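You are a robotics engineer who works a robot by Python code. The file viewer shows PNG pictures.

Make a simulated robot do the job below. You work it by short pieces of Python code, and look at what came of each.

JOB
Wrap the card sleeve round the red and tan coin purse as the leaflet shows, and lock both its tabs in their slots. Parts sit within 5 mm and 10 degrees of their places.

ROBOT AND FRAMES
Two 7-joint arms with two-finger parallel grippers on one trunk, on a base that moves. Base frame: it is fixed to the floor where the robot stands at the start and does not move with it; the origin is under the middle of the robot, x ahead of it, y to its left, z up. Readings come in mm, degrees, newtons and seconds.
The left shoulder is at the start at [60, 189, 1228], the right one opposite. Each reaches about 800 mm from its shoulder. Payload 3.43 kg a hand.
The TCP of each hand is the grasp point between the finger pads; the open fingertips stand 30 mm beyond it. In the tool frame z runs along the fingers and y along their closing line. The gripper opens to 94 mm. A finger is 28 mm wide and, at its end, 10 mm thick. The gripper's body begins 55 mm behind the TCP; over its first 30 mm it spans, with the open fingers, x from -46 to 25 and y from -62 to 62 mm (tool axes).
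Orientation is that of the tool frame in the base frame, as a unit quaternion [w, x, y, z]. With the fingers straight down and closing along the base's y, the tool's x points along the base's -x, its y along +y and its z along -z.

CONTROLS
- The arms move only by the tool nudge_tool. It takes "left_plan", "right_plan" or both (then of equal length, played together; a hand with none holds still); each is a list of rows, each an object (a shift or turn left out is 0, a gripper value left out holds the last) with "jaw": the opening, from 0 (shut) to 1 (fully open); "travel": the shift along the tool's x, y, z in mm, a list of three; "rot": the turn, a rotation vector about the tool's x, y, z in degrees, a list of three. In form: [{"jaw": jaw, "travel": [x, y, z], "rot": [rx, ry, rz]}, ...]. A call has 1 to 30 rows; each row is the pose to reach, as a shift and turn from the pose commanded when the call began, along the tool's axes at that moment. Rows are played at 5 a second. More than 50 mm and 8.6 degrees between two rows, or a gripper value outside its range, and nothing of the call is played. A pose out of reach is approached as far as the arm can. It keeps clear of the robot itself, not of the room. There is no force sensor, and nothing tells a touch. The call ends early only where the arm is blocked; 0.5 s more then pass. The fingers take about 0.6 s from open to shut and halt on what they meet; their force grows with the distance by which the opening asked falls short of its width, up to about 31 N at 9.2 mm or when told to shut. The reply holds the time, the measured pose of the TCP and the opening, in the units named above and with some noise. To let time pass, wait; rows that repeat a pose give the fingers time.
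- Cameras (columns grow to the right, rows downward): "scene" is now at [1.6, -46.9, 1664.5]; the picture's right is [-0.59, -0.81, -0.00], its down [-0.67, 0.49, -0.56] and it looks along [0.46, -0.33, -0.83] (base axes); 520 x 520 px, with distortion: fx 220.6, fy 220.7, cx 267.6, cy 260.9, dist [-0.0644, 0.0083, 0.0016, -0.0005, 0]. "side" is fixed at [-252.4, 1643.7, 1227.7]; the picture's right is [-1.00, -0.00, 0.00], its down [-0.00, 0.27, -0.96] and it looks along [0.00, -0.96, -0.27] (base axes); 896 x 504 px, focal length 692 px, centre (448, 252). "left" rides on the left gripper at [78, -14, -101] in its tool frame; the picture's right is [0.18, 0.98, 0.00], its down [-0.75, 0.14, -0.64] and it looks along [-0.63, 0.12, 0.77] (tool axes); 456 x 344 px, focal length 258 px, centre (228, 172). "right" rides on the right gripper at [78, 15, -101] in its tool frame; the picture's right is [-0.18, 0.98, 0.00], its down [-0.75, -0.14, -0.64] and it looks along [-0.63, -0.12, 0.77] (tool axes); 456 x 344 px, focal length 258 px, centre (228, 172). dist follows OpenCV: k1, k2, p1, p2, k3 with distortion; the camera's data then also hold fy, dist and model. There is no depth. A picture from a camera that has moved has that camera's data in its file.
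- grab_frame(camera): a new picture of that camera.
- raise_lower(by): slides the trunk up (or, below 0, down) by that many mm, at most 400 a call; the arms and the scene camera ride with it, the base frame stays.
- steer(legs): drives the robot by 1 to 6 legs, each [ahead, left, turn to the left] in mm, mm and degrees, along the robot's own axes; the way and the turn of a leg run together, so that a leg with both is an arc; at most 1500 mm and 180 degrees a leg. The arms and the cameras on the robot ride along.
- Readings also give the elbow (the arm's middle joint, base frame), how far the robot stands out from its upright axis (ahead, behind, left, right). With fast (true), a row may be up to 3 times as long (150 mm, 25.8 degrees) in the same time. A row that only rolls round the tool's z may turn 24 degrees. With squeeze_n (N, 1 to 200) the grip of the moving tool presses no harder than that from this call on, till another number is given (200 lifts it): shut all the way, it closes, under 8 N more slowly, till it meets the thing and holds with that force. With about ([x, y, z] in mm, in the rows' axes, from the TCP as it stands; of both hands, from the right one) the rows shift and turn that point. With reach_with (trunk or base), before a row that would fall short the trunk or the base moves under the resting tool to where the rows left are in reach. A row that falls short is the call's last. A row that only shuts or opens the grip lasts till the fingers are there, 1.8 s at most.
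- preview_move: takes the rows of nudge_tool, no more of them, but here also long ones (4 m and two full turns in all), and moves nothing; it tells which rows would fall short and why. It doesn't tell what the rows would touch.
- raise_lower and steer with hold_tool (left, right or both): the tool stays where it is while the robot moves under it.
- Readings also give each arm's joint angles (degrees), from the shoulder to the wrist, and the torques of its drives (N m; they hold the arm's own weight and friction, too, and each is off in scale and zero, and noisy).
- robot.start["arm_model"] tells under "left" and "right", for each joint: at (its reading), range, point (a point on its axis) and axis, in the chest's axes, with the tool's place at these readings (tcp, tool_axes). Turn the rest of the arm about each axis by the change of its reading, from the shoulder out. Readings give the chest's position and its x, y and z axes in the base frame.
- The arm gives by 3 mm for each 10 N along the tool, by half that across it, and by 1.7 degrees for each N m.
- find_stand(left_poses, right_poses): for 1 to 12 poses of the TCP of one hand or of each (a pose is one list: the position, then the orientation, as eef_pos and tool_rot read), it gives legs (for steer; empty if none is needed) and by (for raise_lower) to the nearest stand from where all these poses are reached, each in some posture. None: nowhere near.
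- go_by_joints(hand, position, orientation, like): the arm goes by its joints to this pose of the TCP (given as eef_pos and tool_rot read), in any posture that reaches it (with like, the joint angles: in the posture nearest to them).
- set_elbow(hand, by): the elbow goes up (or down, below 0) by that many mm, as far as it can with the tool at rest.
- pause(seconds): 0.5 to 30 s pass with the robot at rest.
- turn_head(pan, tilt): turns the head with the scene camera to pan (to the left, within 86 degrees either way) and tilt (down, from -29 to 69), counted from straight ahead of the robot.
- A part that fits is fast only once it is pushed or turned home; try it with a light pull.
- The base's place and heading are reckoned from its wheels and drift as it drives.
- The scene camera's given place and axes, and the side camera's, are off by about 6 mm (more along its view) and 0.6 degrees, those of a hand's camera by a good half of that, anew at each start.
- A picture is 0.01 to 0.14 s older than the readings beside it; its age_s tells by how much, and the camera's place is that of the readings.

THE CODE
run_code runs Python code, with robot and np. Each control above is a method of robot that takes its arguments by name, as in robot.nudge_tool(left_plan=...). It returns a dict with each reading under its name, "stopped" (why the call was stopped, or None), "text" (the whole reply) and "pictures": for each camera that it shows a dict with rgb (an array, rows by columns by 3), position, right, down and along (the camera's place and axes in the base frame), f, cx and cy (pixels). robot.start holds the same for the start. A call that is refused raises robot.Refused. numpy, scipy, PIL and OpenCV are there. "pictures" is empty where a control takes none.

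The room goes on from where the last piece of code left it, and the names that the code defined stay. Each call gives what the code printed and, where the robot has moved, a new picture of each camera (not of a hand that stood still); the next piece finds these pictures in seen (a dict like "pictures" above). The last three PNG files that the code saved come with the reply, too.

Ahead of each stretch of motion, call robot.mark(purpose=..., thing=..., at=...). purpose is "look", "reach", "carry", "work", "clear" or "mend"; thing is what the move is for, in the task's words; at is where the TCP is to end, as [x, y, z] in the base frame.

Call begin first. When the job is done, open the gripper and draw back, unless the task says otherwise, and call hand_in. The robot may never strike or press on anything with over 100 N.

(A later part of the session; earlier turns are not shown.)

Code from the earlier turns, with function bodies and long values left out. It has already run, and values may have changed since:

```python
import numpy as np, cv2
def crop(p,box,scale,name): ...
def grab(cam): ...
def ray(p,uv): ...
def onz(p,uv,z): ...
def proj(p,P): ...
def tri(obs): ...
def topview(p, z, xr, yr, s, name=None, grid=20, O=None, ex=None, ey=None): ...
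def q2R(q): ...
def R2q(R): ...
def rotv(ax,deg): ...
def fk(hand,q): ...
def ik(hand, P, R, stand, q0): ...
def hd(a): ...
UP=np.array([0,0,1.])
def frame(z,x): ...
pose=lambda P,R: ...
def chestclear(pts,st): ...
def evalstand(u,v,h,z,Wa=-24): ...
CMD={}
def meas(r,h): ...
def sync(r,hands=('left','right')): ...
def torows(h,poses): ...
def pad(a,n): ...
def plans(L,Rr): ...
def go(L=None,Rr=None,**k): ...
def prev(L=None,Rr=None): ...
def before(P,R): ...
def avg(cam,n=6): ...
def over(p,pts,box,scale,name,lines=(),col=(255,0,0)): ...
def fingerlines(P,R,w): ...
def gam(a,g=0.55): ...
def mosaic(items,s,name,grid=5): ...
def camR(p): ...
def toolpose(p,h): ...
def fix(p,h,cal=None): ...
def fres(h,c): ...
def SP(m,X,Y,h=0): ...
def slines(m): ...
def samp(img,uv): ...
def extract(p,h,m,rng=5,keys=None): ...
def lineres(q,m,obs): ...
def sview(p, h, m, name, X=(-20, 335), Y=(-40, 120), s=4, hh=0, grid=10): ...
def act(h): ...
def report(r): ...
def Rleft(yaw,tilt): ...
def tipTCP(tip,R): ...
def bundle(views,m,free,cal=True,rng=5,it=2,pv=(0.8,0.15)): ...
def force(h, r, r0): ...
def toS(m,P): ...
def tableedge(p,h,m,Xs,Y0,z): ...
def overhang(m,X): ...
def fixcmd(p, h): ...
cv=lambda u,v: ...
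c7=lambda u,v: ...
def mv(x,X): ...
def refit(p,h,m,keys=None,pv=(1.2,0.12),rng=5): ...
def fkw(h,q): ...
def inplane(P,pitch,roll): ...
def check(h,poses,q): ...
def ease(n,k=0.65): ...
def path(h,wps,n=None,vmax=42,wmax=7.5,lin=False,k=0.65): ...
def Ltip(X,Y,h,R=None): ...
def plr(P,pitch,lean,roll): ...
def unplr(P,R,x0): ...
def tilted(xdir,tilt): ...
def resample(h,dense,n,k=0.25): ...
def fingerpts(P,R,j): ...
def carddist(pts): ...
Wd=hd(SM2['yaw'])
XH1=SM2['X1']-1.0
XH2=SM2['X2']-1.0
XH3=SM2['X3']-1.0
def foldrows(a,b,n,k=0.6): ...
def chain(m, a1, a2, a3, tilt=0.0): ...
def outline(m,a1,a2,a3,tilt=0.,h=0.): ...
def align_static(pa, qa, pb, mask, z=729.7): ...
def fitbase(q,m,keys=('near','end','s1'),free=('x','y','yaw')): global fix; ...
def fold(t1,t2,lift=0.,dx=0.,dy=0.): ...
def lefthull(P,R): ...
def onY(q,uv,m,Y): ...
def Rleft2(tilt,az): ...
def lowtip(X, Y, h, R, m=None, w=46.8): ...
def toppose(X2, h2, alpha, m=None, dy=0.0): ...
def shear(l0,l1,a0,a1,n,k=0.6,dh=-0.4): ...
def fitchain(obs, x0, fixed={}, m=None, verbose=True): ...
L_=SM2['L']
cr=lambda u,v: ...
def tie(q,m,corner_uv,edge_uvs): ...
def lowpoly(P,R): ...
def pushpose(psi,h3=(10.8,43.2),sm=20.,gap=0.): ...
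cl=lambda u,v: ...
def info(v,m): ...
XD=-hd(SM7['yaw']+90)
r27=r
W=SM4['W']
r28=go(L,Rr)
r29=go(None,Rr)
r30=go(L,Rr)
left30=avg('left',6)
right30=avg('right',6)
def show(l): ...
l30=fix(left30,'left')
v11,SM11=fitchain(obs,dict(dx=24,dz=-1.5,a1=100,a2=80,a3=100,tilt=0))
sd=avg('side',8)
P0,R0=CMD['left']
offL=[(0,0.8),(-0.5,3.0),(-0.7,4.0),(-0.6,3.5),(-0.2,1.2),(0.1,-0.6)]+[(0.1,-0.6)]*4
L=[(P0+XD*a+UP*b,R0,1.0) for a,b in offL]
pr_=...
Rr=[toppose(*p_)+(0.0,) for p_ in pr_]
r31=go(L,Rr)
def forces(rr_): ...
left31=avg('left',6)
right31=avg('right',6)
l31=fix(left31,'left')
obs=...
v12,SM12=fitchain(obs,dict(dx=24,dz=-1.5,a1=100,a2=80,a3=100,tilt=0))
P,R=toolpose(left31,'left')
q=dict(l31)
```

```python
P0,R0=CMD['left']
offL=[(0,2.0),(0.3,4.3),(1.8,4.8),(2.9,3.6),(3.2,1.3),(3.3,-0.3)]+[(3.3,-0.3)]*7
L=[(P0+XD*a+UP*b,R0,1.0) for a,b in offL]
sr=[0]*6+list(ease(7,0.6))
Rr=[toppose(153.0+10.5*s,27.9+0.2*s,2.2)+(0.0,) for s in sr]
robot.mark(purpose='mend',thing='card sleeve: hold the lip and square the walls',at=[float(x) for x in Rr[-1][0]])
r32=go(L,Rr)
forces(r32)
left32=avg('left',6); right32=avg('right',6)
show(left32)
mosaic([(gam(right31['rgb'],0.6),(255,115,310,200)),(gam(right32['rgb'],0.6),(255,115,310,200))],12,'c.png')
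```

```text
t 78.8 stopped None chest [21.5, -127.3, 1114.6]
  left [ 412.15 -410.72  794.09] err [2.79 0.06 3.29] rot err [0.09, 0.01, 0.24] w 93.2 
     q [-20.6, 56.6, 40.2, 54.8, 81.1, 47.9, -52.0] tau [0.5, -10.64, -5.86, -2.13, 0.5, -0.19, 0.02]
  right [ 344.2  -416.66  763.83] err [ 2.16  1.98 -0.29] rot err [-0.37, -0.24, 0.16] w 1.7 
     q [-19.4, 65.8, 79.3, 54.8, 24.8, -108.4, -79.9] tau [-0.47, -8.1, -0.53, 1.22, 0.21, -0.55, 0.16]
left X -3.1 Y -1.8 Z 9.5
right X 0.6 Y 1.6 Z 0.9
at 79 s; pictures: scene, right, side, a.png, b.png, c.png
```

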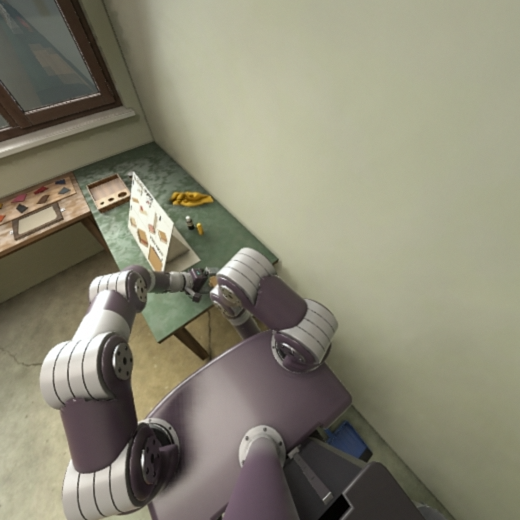

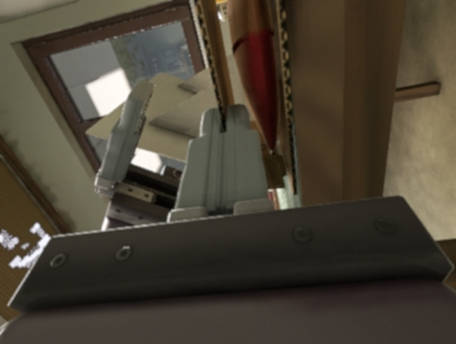

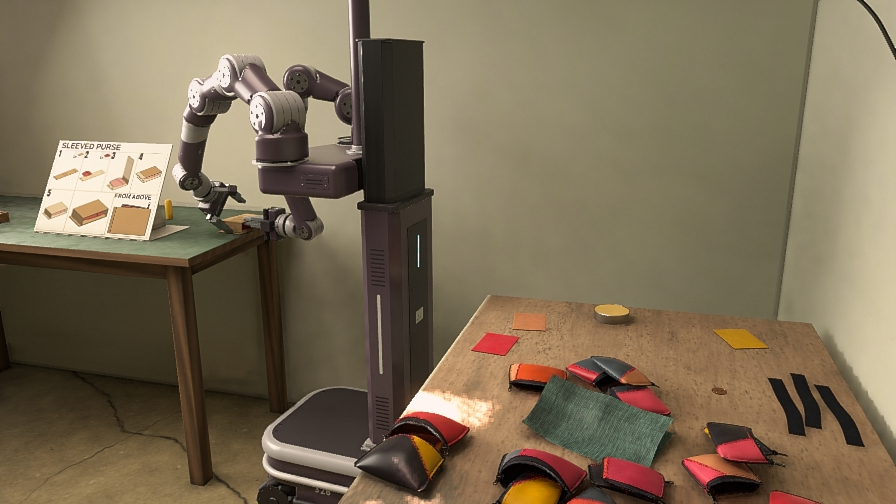

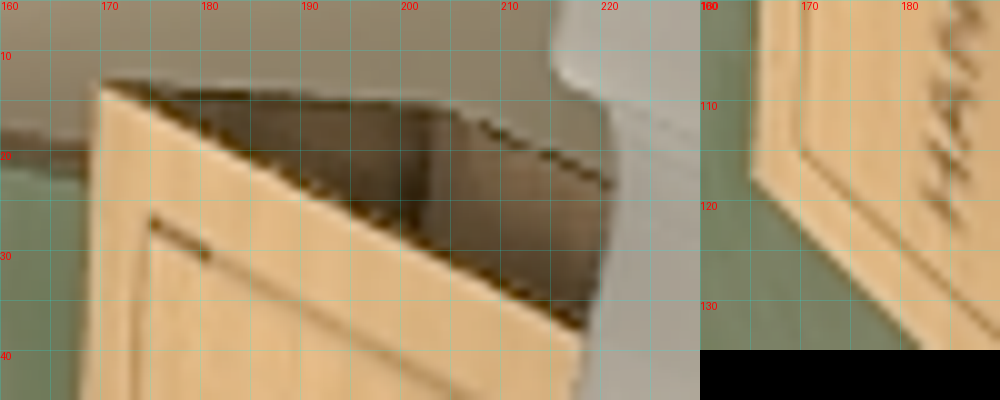

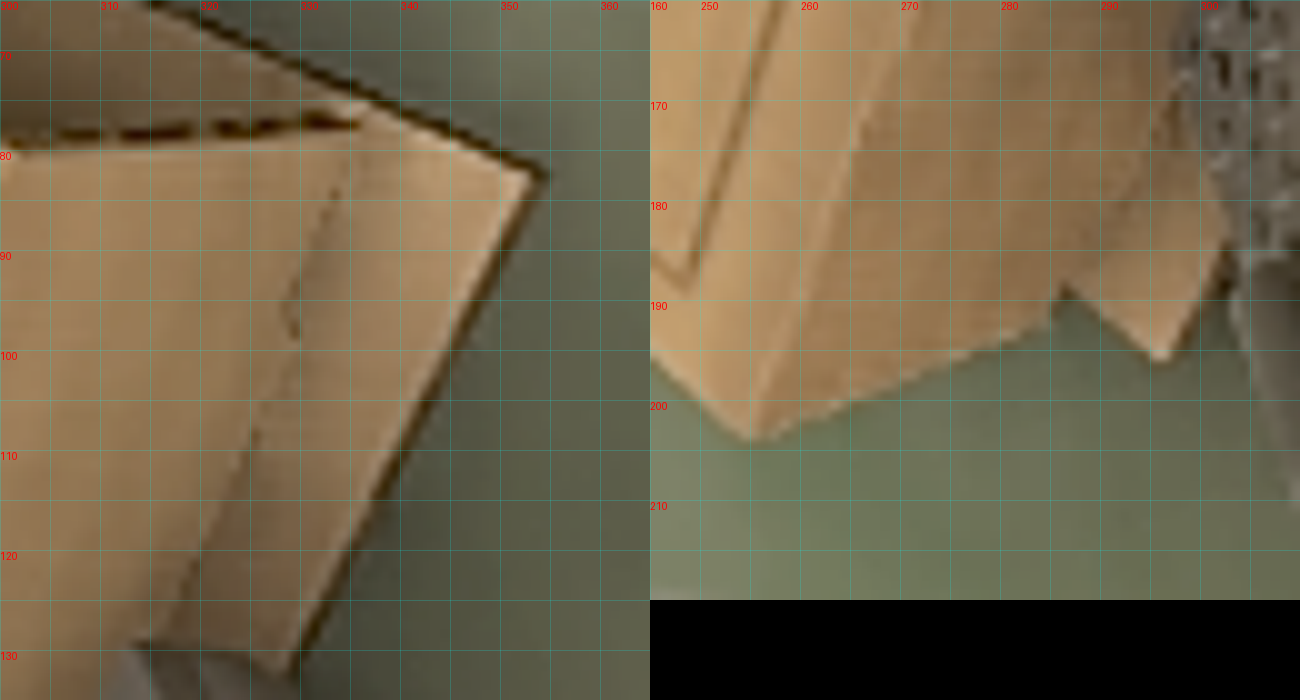

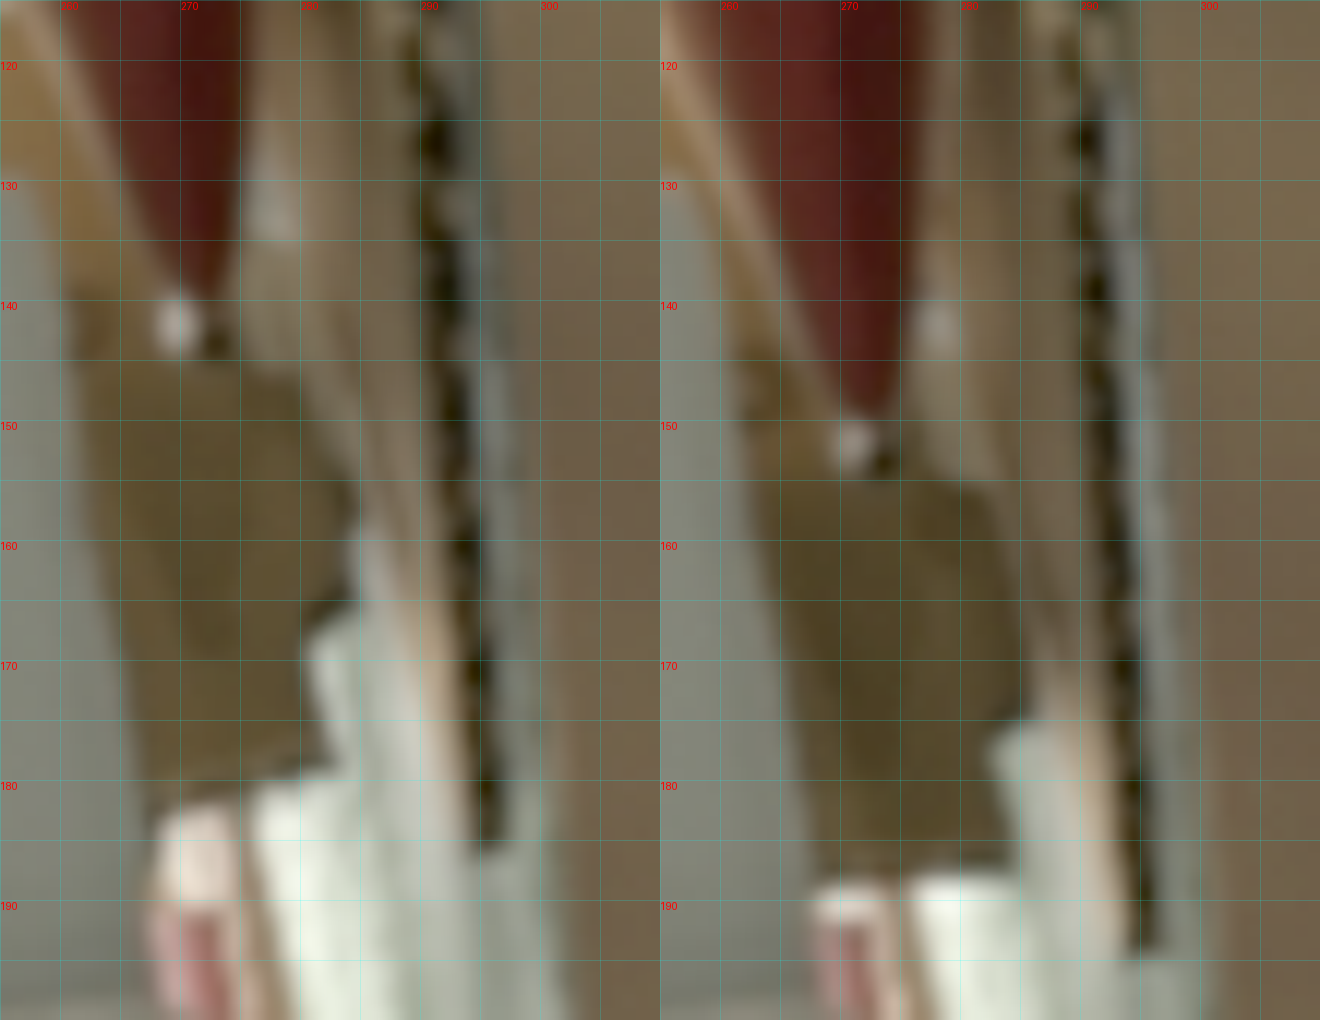

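```python
l32=fix(left32,'left')
obs=[(l32,(353.6,82.8),0,0,0,0),(l32,(296.2,196.6),0,0,W,0),
(l32,(336.5,77.8),3,L_,0,-3),(l32,(331.6,76.0),3,L_,0,0),(l32,(169.6,13.0),2,XH2,0,-3),(l32,(164.9,117.8),2,XH2,W,-3),
(l32,(203.8,15.7),0,XH1-1.5,0,0),(l32,(302.2,80.3),3,XH3,0,-3),(l32,(255.8,204.2),3,XH3,W,-3),(l32,(284.8,192.5),3,L_,W,-3)]
v13,SM13=fitchain(obs,dict(dx=24,dz=-1.5,a1=90,a2=88,a3=88,tilt=0)); info(v13,SM13)
P,R=toolpose(left32,'left')
print('low',toS(SM13,P+R@np.array([0,56.8,30])),'up',toS(SM13,P+R@np.array([0,46.8,30])))
q=dict(l32); q['rgb']=gam(l32['rgb'],0.7)
over(q,[],(240,45,370,225),7,'a.png',outline(SM13,v13['a1'],v13['a2'],v13['a3'],v13['tilt'],-3))
crop(q,(240,45,370,225),7,'b.png')
crop(gam(right32['rgb'],0.7),(170,0,400,210),5,'c.png')
```

```text
{'dx': (27.15, 0.22), 'dy': (0.05, 0.14), 'dz': (-1.39, 0.42), 'dyaw': (-0.14, 0.08), 'a1': (90.43, 0.49), 'a2': (87.75, 0.57), 'a3': (87.23, 0.47), 'tilt': (-0.02, 0.18)} 
res [-0.3, 0.0, 0.3, -0.0, 0.1, -0.1, 0.4, -0.5, -0.5, -0.2, 0.4, -0.1, 0.2, -0.1, -0.6, 0.8, 0.2, 0.4, 0.1, -0.5]
hinge 3 [11.5   0.   32.25] tab end [ 8.97 -0.    0.98] alpha 1.8
low [-0.37 42.5   0.01] up [ 6.06 42.51  7.66]
at 79 s; pictures: a.png, b.png, c.png
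```

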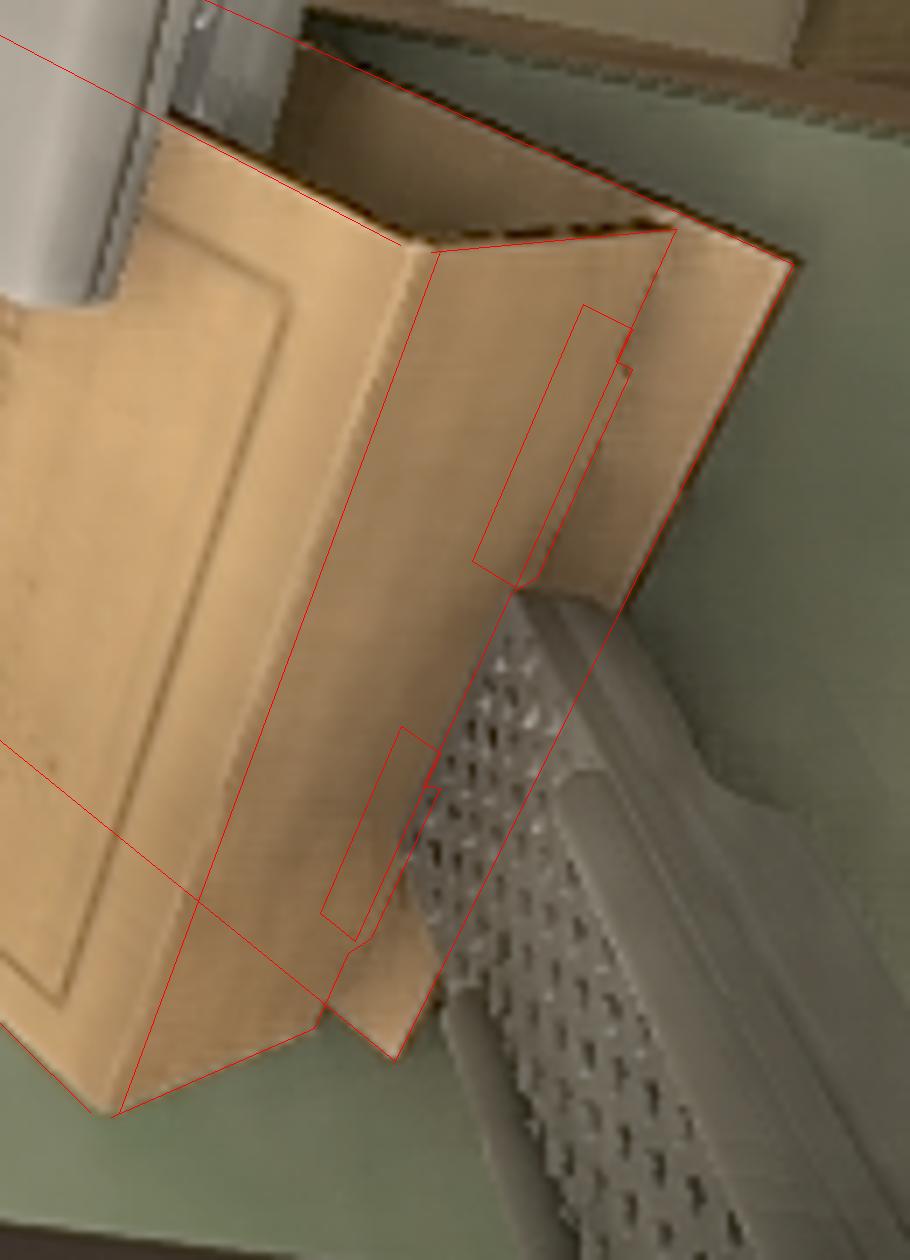

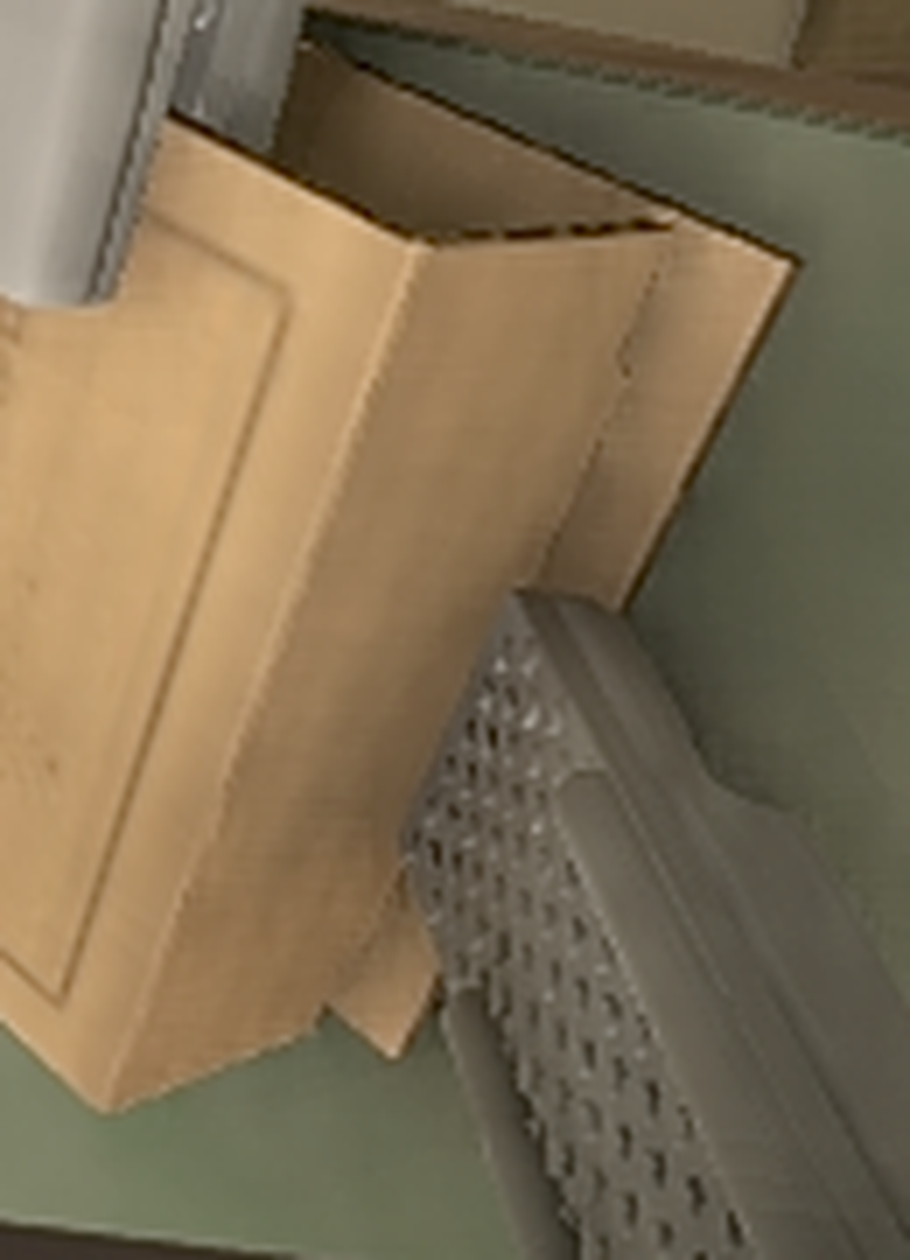

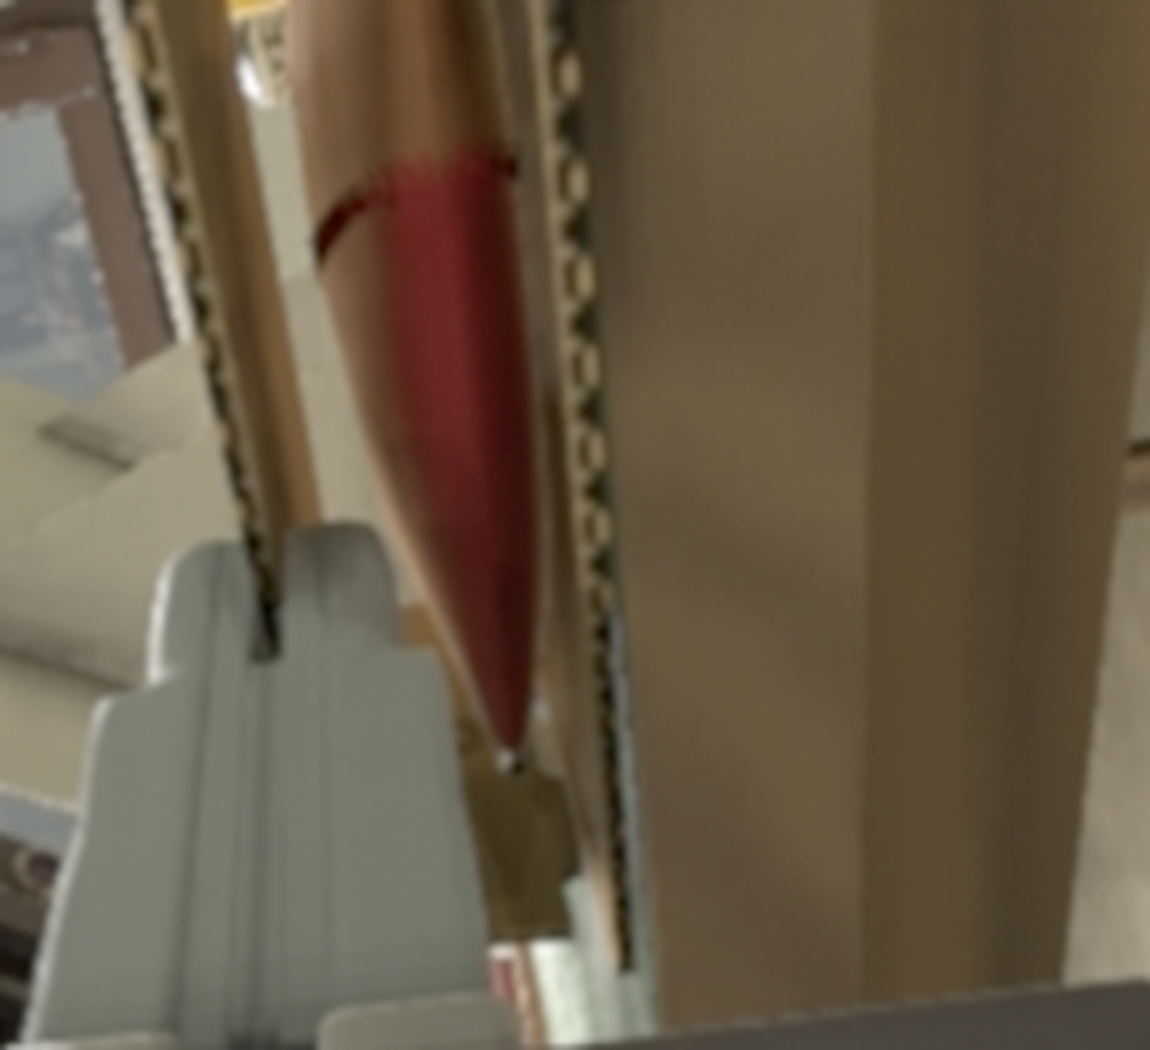

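```python
Rr=[toppose(163.5+2.7*s,28.1,2.2)+(0.0,) for s in ease(3,0.5)]
robot.mark(purpose='work',thing='card sleeve: both tabs over their slots',at=[float(x) for x in Rr[-1][0]])
r33=go(None,Rr)
forces(r33)
left33=avg('left',6); right33=avg('right',6)
def show(l):
    g=gam(l['rgb'],0.7)
    mosaic([(g,(160,5,230,45)),(g,(160,100,190,135))],10,'a.png')
    mosaic([(g,(292,65,362,135)),(g,(245,160,305,220))],10,'b.png')
show(left33)
mosaic([(gam(right32['rgb'],0.6),(255,115,310,205)),(gam(right33['rgb'],0.6),(255,115,310,205))],12,'c.png')
```

```text
t 79.7 stopped None chest [22.0, -127.5, 1114.6]
  left [ 412.04 -410.81  794.09] err [ 2.67 -0.03  3.28] rot err [0.08, 0.04, 0.14] w 93.2 
     q [-20.6, 56.5, 40.2, 54.8, 81.0, 48.0, -52.0] tau [0.29, -11.2, -5.8, -2.23, 0.54, -0.26, 0.04]
  right [ 341.57 -419.88  763.54] err [ 0.68  1.21 -0.58] rot err [-0.31, -0.23, 0.02] w 1.7 
     q [-18.6, 65.7, 79.4, 54.9, 24.1, -108.7, -79.9] tau [-1.22, -7.11, 0.78, 1.6, 0.39, -0.63, 0.2]
left X -3.1 Y -1.4 Z 8.5
right X 1.6 Y 5.3 Z 0.5
at 80 s; pictures: scene, side, a.png, b.png, c.png
```

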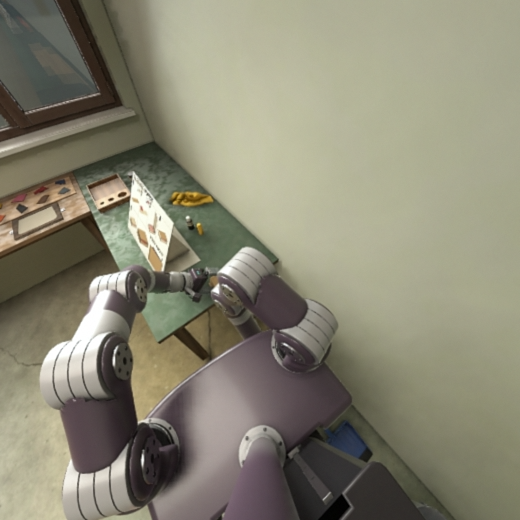

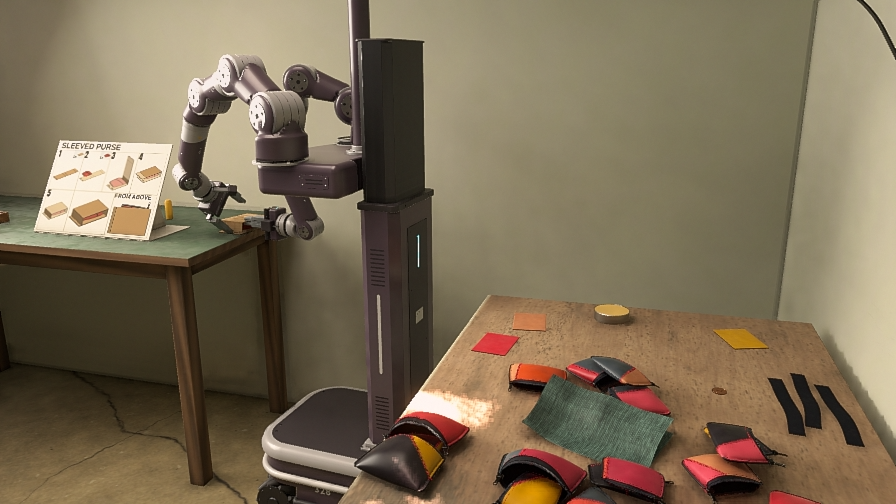

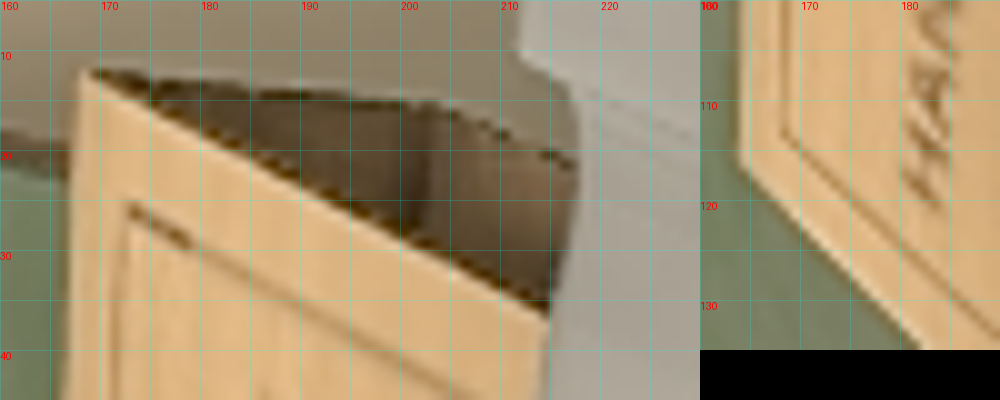

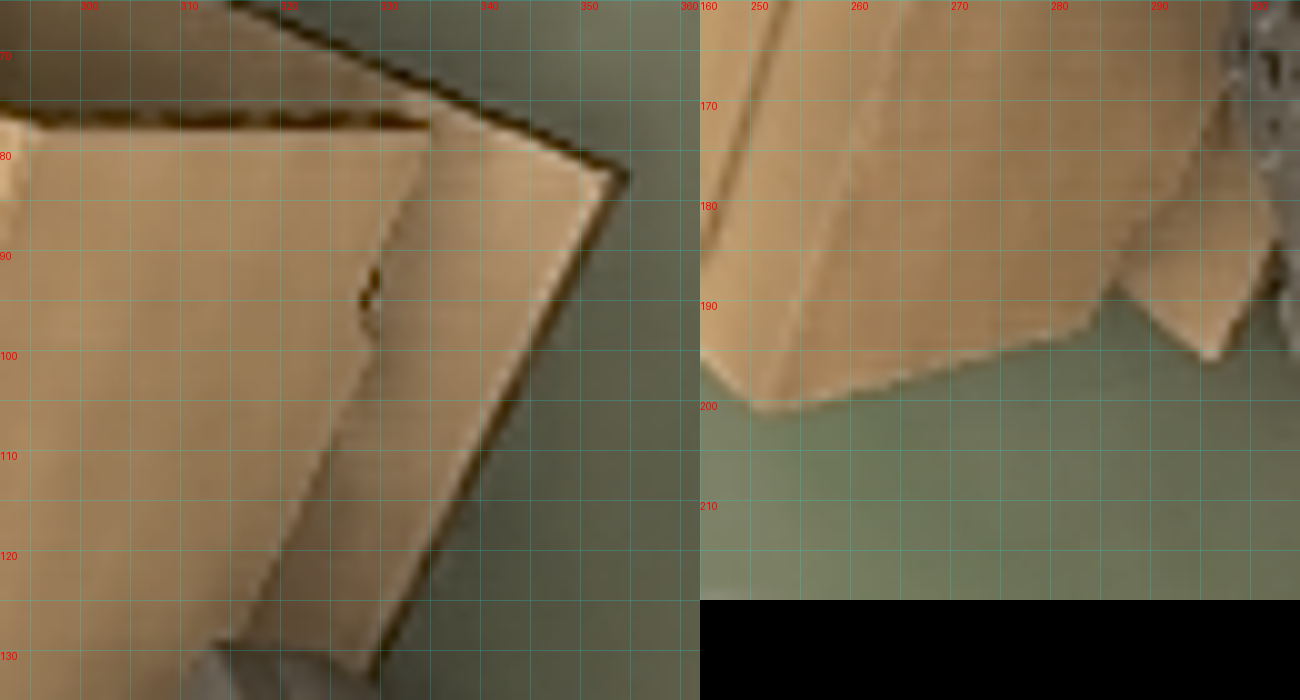

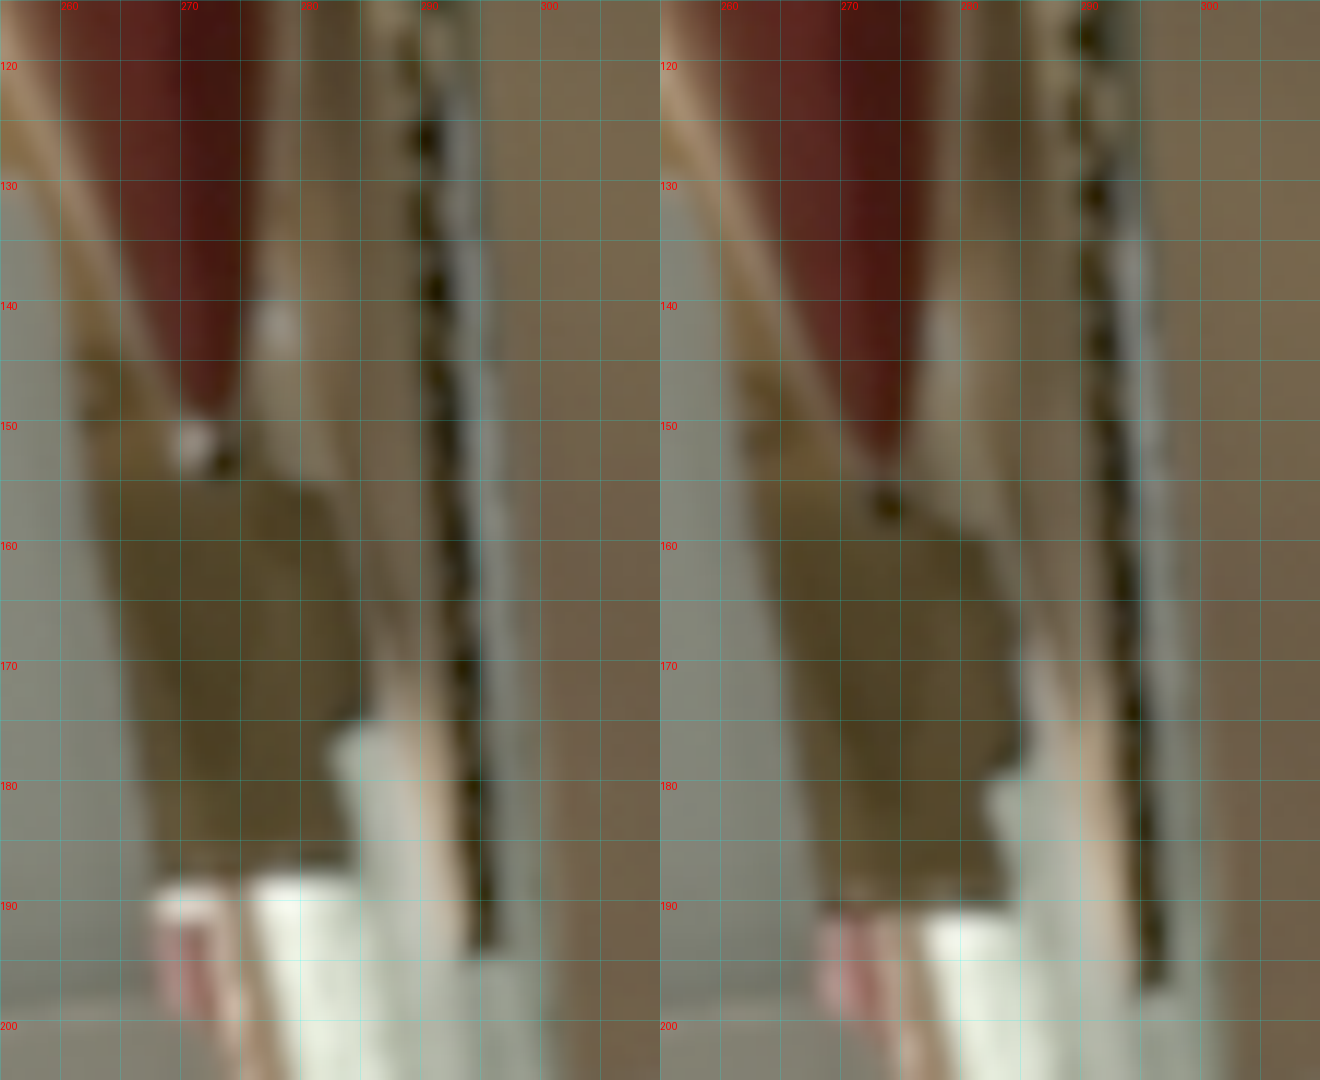

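```python
l33=fix(left33,'left')
obs=[(l33,(353.6,82.8),0,0,0,0),(l33,(296.2,196.6),0,0,W,0),(l33,(330.2,91.8),0,9.4,9.1,0),
(l33,(335.6,78.2),3,L_,0,-3),(l33,(330.8,76.2),3,L_,0,0),(l33,(168.0,11.8),2,XH2,0,-3),(l33,(163.7,116.6),2,XH2,W,-3),
(l33,(203.8,15.7),0,XH1-1.5,0,0),(l33,(296.0,78.0),3,XH3,0,-3),(l33,(252.2,201.4),3,XH3,W,-3),(l33,(283.7,193.0),3,L_,W,-3)]
v14,SM14=fitchain(obs,dict(dx=24,dz=-1.5,a1=88,a2=88,a3=85,tilt=0)); info(v14,SM14)
P,R=toolpose(left33,'left')
print('low',toS(SM14,P+R@np.array([0,56.8,30])),'up',toS(SM14,P+R@np.array([0,46.8,30])))
q=dict(l33); q['rgb']=gam(l33['rgb'],0.7)
over(q,[],(240,45,370,225),7,'a.png',outline(SM14,v14['a1'],v14['a2'],v14['a3'],v14['tilt'],-3))
crop(q,(240,45,370,225),7,'b.png')
```

```text
{'dx': (27.38, 0.21), 'dy': (0.05, 0.14), 'dz': (-1.59, 0.41), 'dyaw': (-0.24, 0.07), 'a1': (84.84, 0.48), 'a2': (92.98, 0.56), 'a3': (81.25, 0.5), 'tilt': (-0.04, 0.17)} 
res [-0.4, -0.0, 0.3, -0.2, 0.1, 0.2, -0.1, -0.2, 0.5, -0.5, -0.6, 0.1, 0.3, -0.5, 0.4, 0.0, -0.4, 0.7, -0.1, 0.6, 0.3, -0.5]
hinge 3 [14.44  0.   32.88] tab end [ 8.48 -0.    2.08] alpha 2.2
low [-0.52 42.44  0.2 ] up [ 5.91 42.45  7.85]
at 80 s; pictures: a.png, b.png
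```

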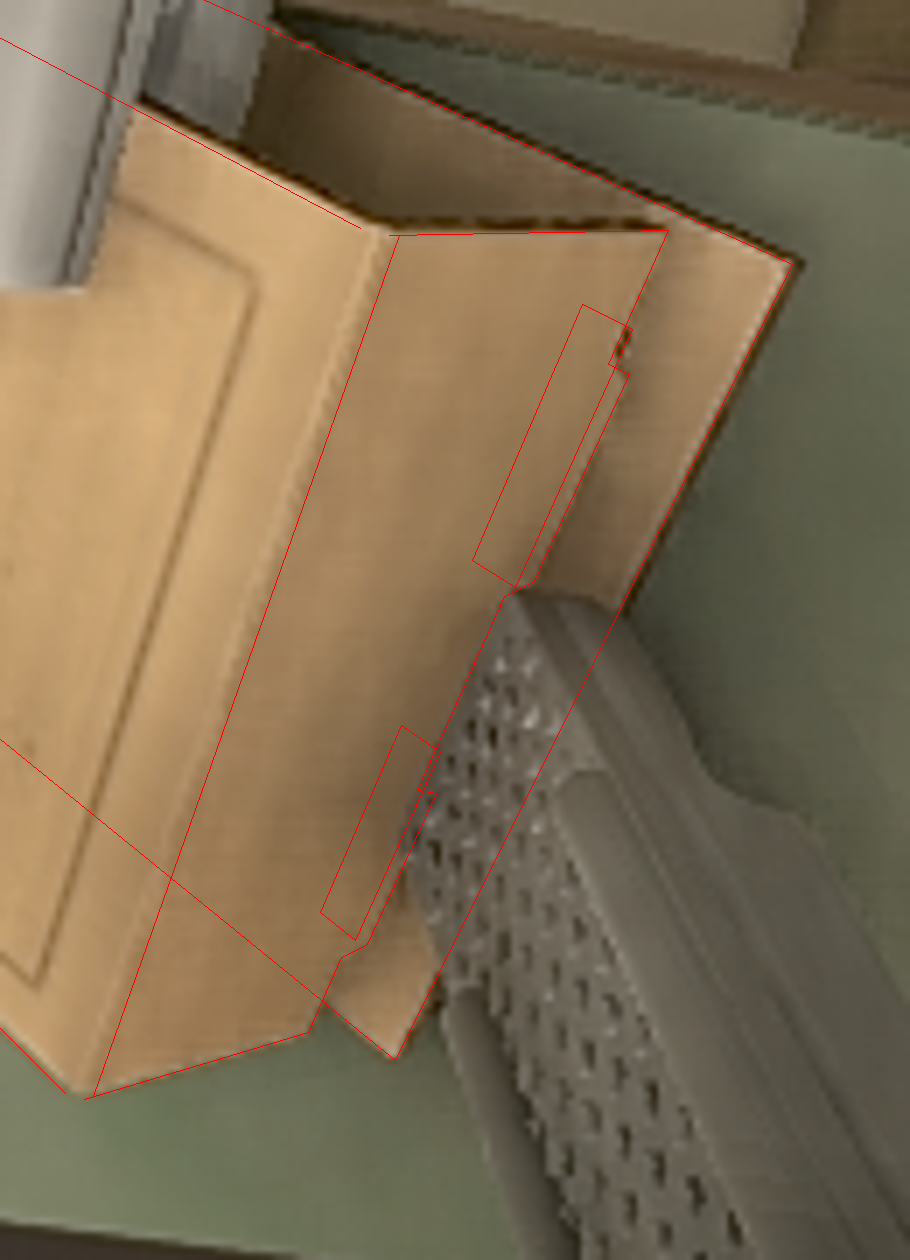

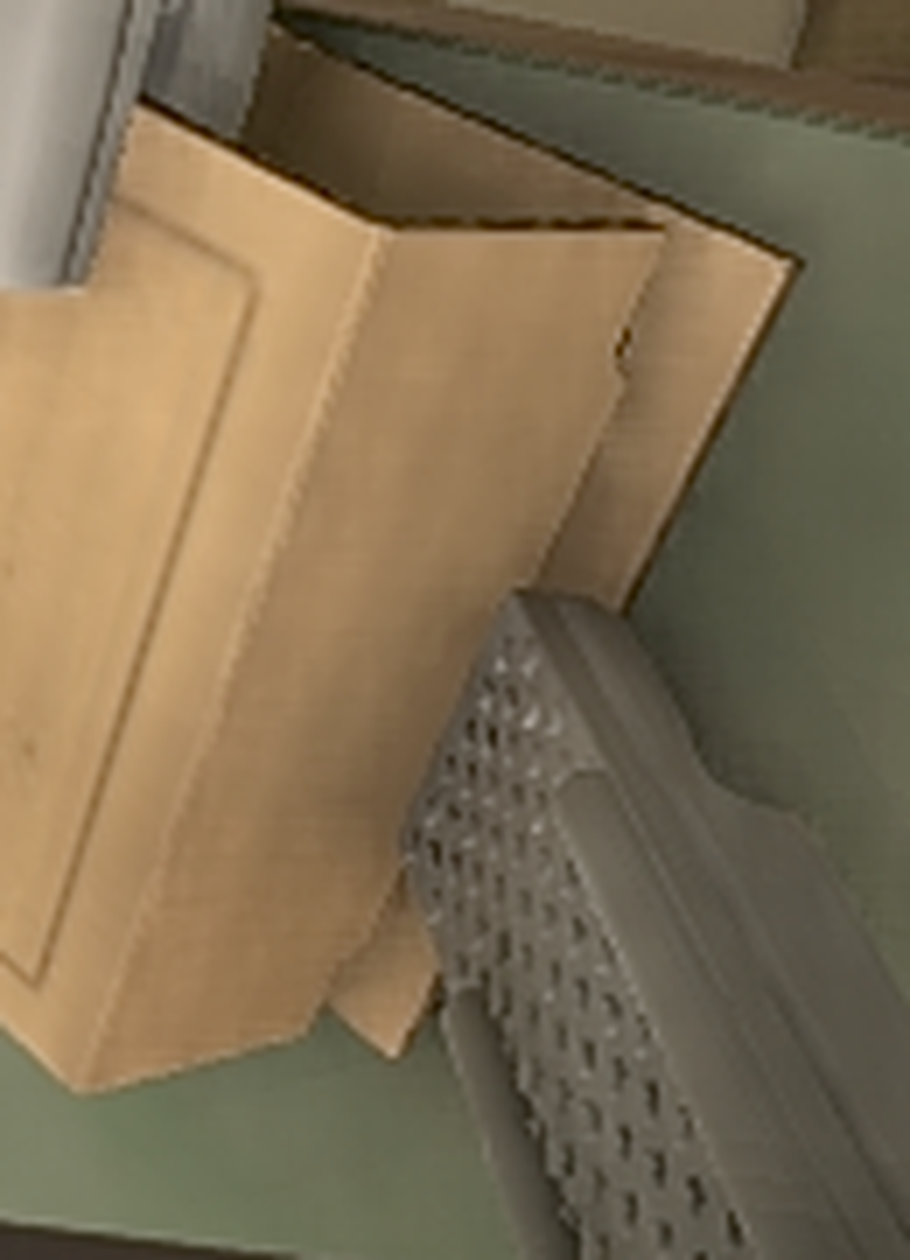

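```python
P0,R0=CMD['left']
offL=[(0,0),(0,0.5),(-0.2,2.5),(-0.3,4.8),(0.5,5.8),(1.7,5.8),(2.6,5.8),(2.9,5.8)]
L=[(P0+XD*a+UP*b,R0,1.0) for a,b in offL]
sr=[0.35,0.8,1,1,1,1,1,1]
Rr=[toppose(166.2-3.2*s,28.1-1.7*s,2.2+0.65*s)+(0.0,) for s in sr]
robot.mark(purpose='work',thing='card sleeve: both tabs over their slots',at=[float(x) for x in L[-1][0]])
r34=go(L,Rr)
forces(r34)
left34=avg('left',6); right34=avg('right',6)
show(left34)
mosaic([(gam(right33['rgb'],0.6),(255,115,310,205)),(gam(right34['rgb'],0.6),(255,115,310,205))],12,'c.png')
```

```text
t 81.5 stopped None chest [21.4, -128.8, 1114.8]
  left [ 408.59 -413.5   797.48] err [ 0.44 -0.08  0.87] rot err [-0.03, 0.04, 0.22] w 93.9 
     q [-20.9, 55.9, 40.7, 55.1, 81.7, 47.9, -52.3] tau [0.16, -15.06, -7.1, -2.39, 0.97, 1.03, 0.1]
  right [ 342.21 -417.83  764.82] err [-0.03  0.4   1.43] rot err [-0.22, -0.21, 0.19] w 1.7 
     q [-19.5, 65.4, 79.6, 55.1, 24.9, -108.6, -79.0] tau [-0.24, -8.51, -0.87, 1.02, -0.21, -0.23, 0.25]
left X 0.0 Y 3.4 Z -2.3
right X 0.7 Y -0.2 Z 2.0
at 82 s; pictures: scene, side, a.png, b.png, c.png
```

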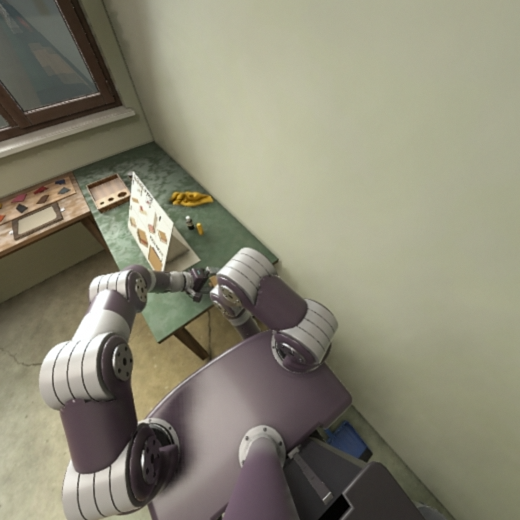

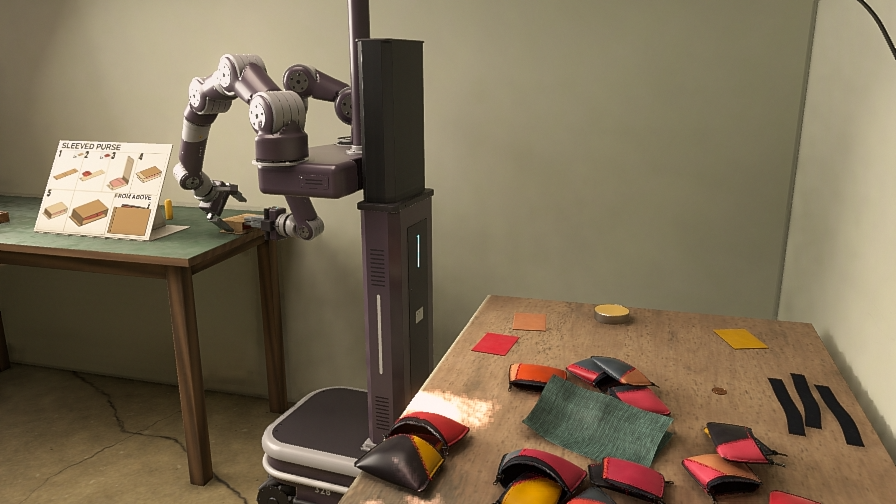

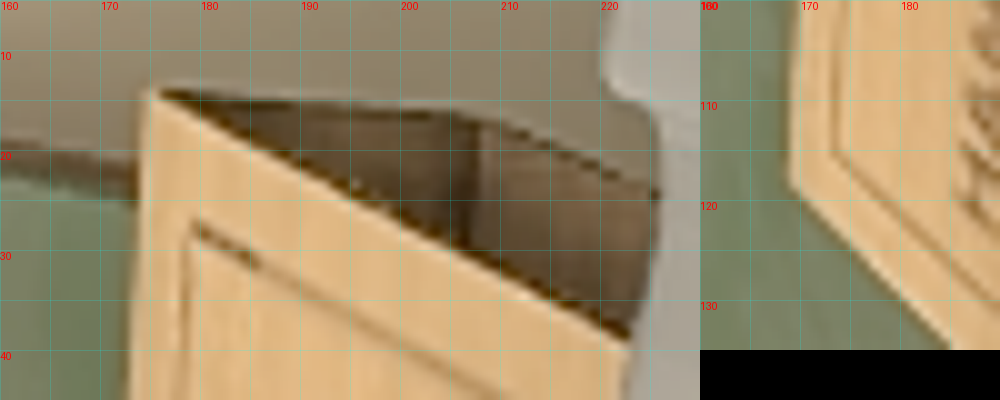

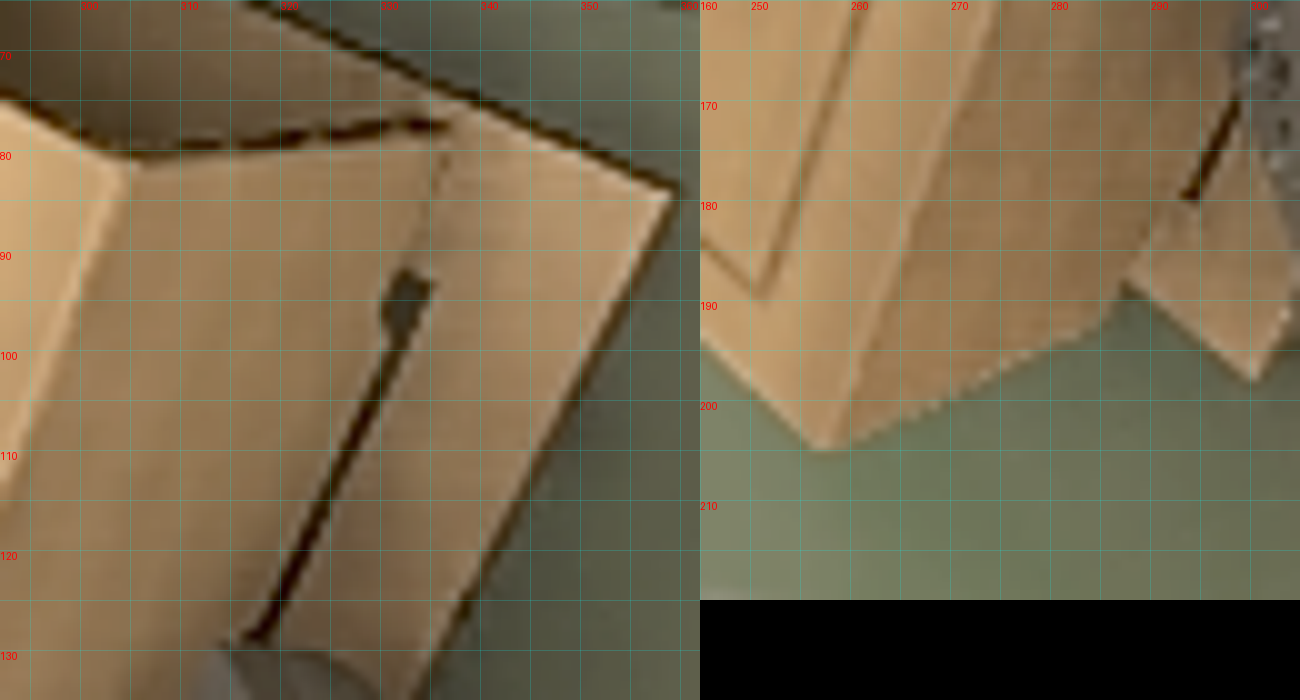

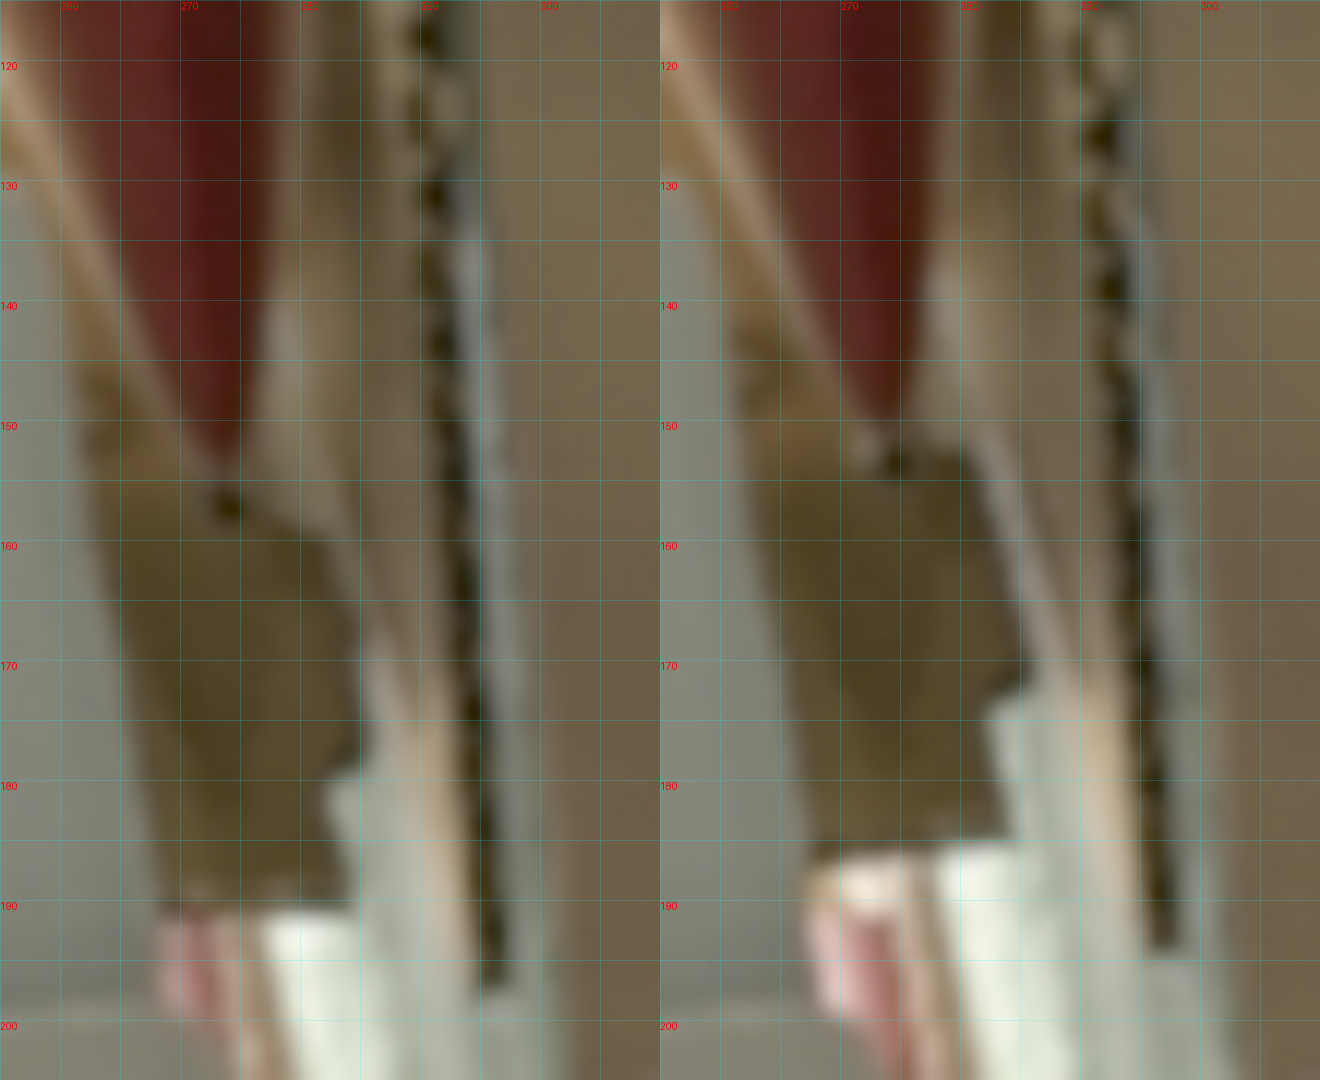

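```python
l34=fix(left34,'left')
obs=[(l34,(359.5,84.2),0,0,0,0),(l34,(300.3,198.5),0,0,W,0),(l34,(335.8,93.3),0,9.4,9.1,0),(l34,(294.5,180.8),0,9.4,W-9.1,0),
(l34,(337.8,78.3),3,L_,0,-3),(l34,(333.0,76.4),3,L_,0,0),(l34,(174.3,13.7),2,XH2,0,-3),(l34,(168.7,118.5),2,XH2,W,-3),
(l34,(208.5,16.8),0,XH1-1.5,0,0),(l34,(305.3,81.8),3,XH3,0,-3),(l34,(258.2,205.2),3,XH3,W,-3),(l34,(285.4,192.5),3,L_,W,-3)]
v15,SM15=fitchain(obs,dict(dx=24,dz=-1.5,a1=88,a2=88,a3=85,tilt=0)); info(v15,SM15)
P,R=toolpose(left34,'left')
print('low',toS(SM15,P+R@np.array([0,56.8,30])),'up',toS(SM15,P+R@np.array([0,46.8,30])))
q=dict(l34); q['rgb']=gam(l34['rgb'],0.7)
over(q,[],(240,45,370,225),7,'a.png',outline(SM15,v15['a1'],v15['a2'],v15['a3'],v15['tilt'],-3))
```

```text
{'dx': (28.77, 0.18), 'dy': (-1.96, 0.13), 'dz': (0.36, 0.35), 'dyaw': (-0.17, 0.07), 'a1': (89.34, 0.44), 'a2': (88.23, 0.51), 'a3': (90.58, 0.45), 'tilt': (-0.41, 0.16)} 
res [-0.4, 0.3, 0.2, -0.5, -0.1, 0.3, 0.4, -0.0, 0.1, -0.3, 0.2, -0.6, -0.6, 0.0, 0.3, -0.5, 0.2, -0.1, -0.4, 0.6, -0.0, 0.7, 0.5, -0.4]
hinge 3 [12.35  0.   33.44] tab end [11.12  0.    2.1 ] alpha 2.8
low [ 2.15 42.49  1.62] up [ 8.57 42.48  9.28]
at 82 s; pictures: a.png
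```

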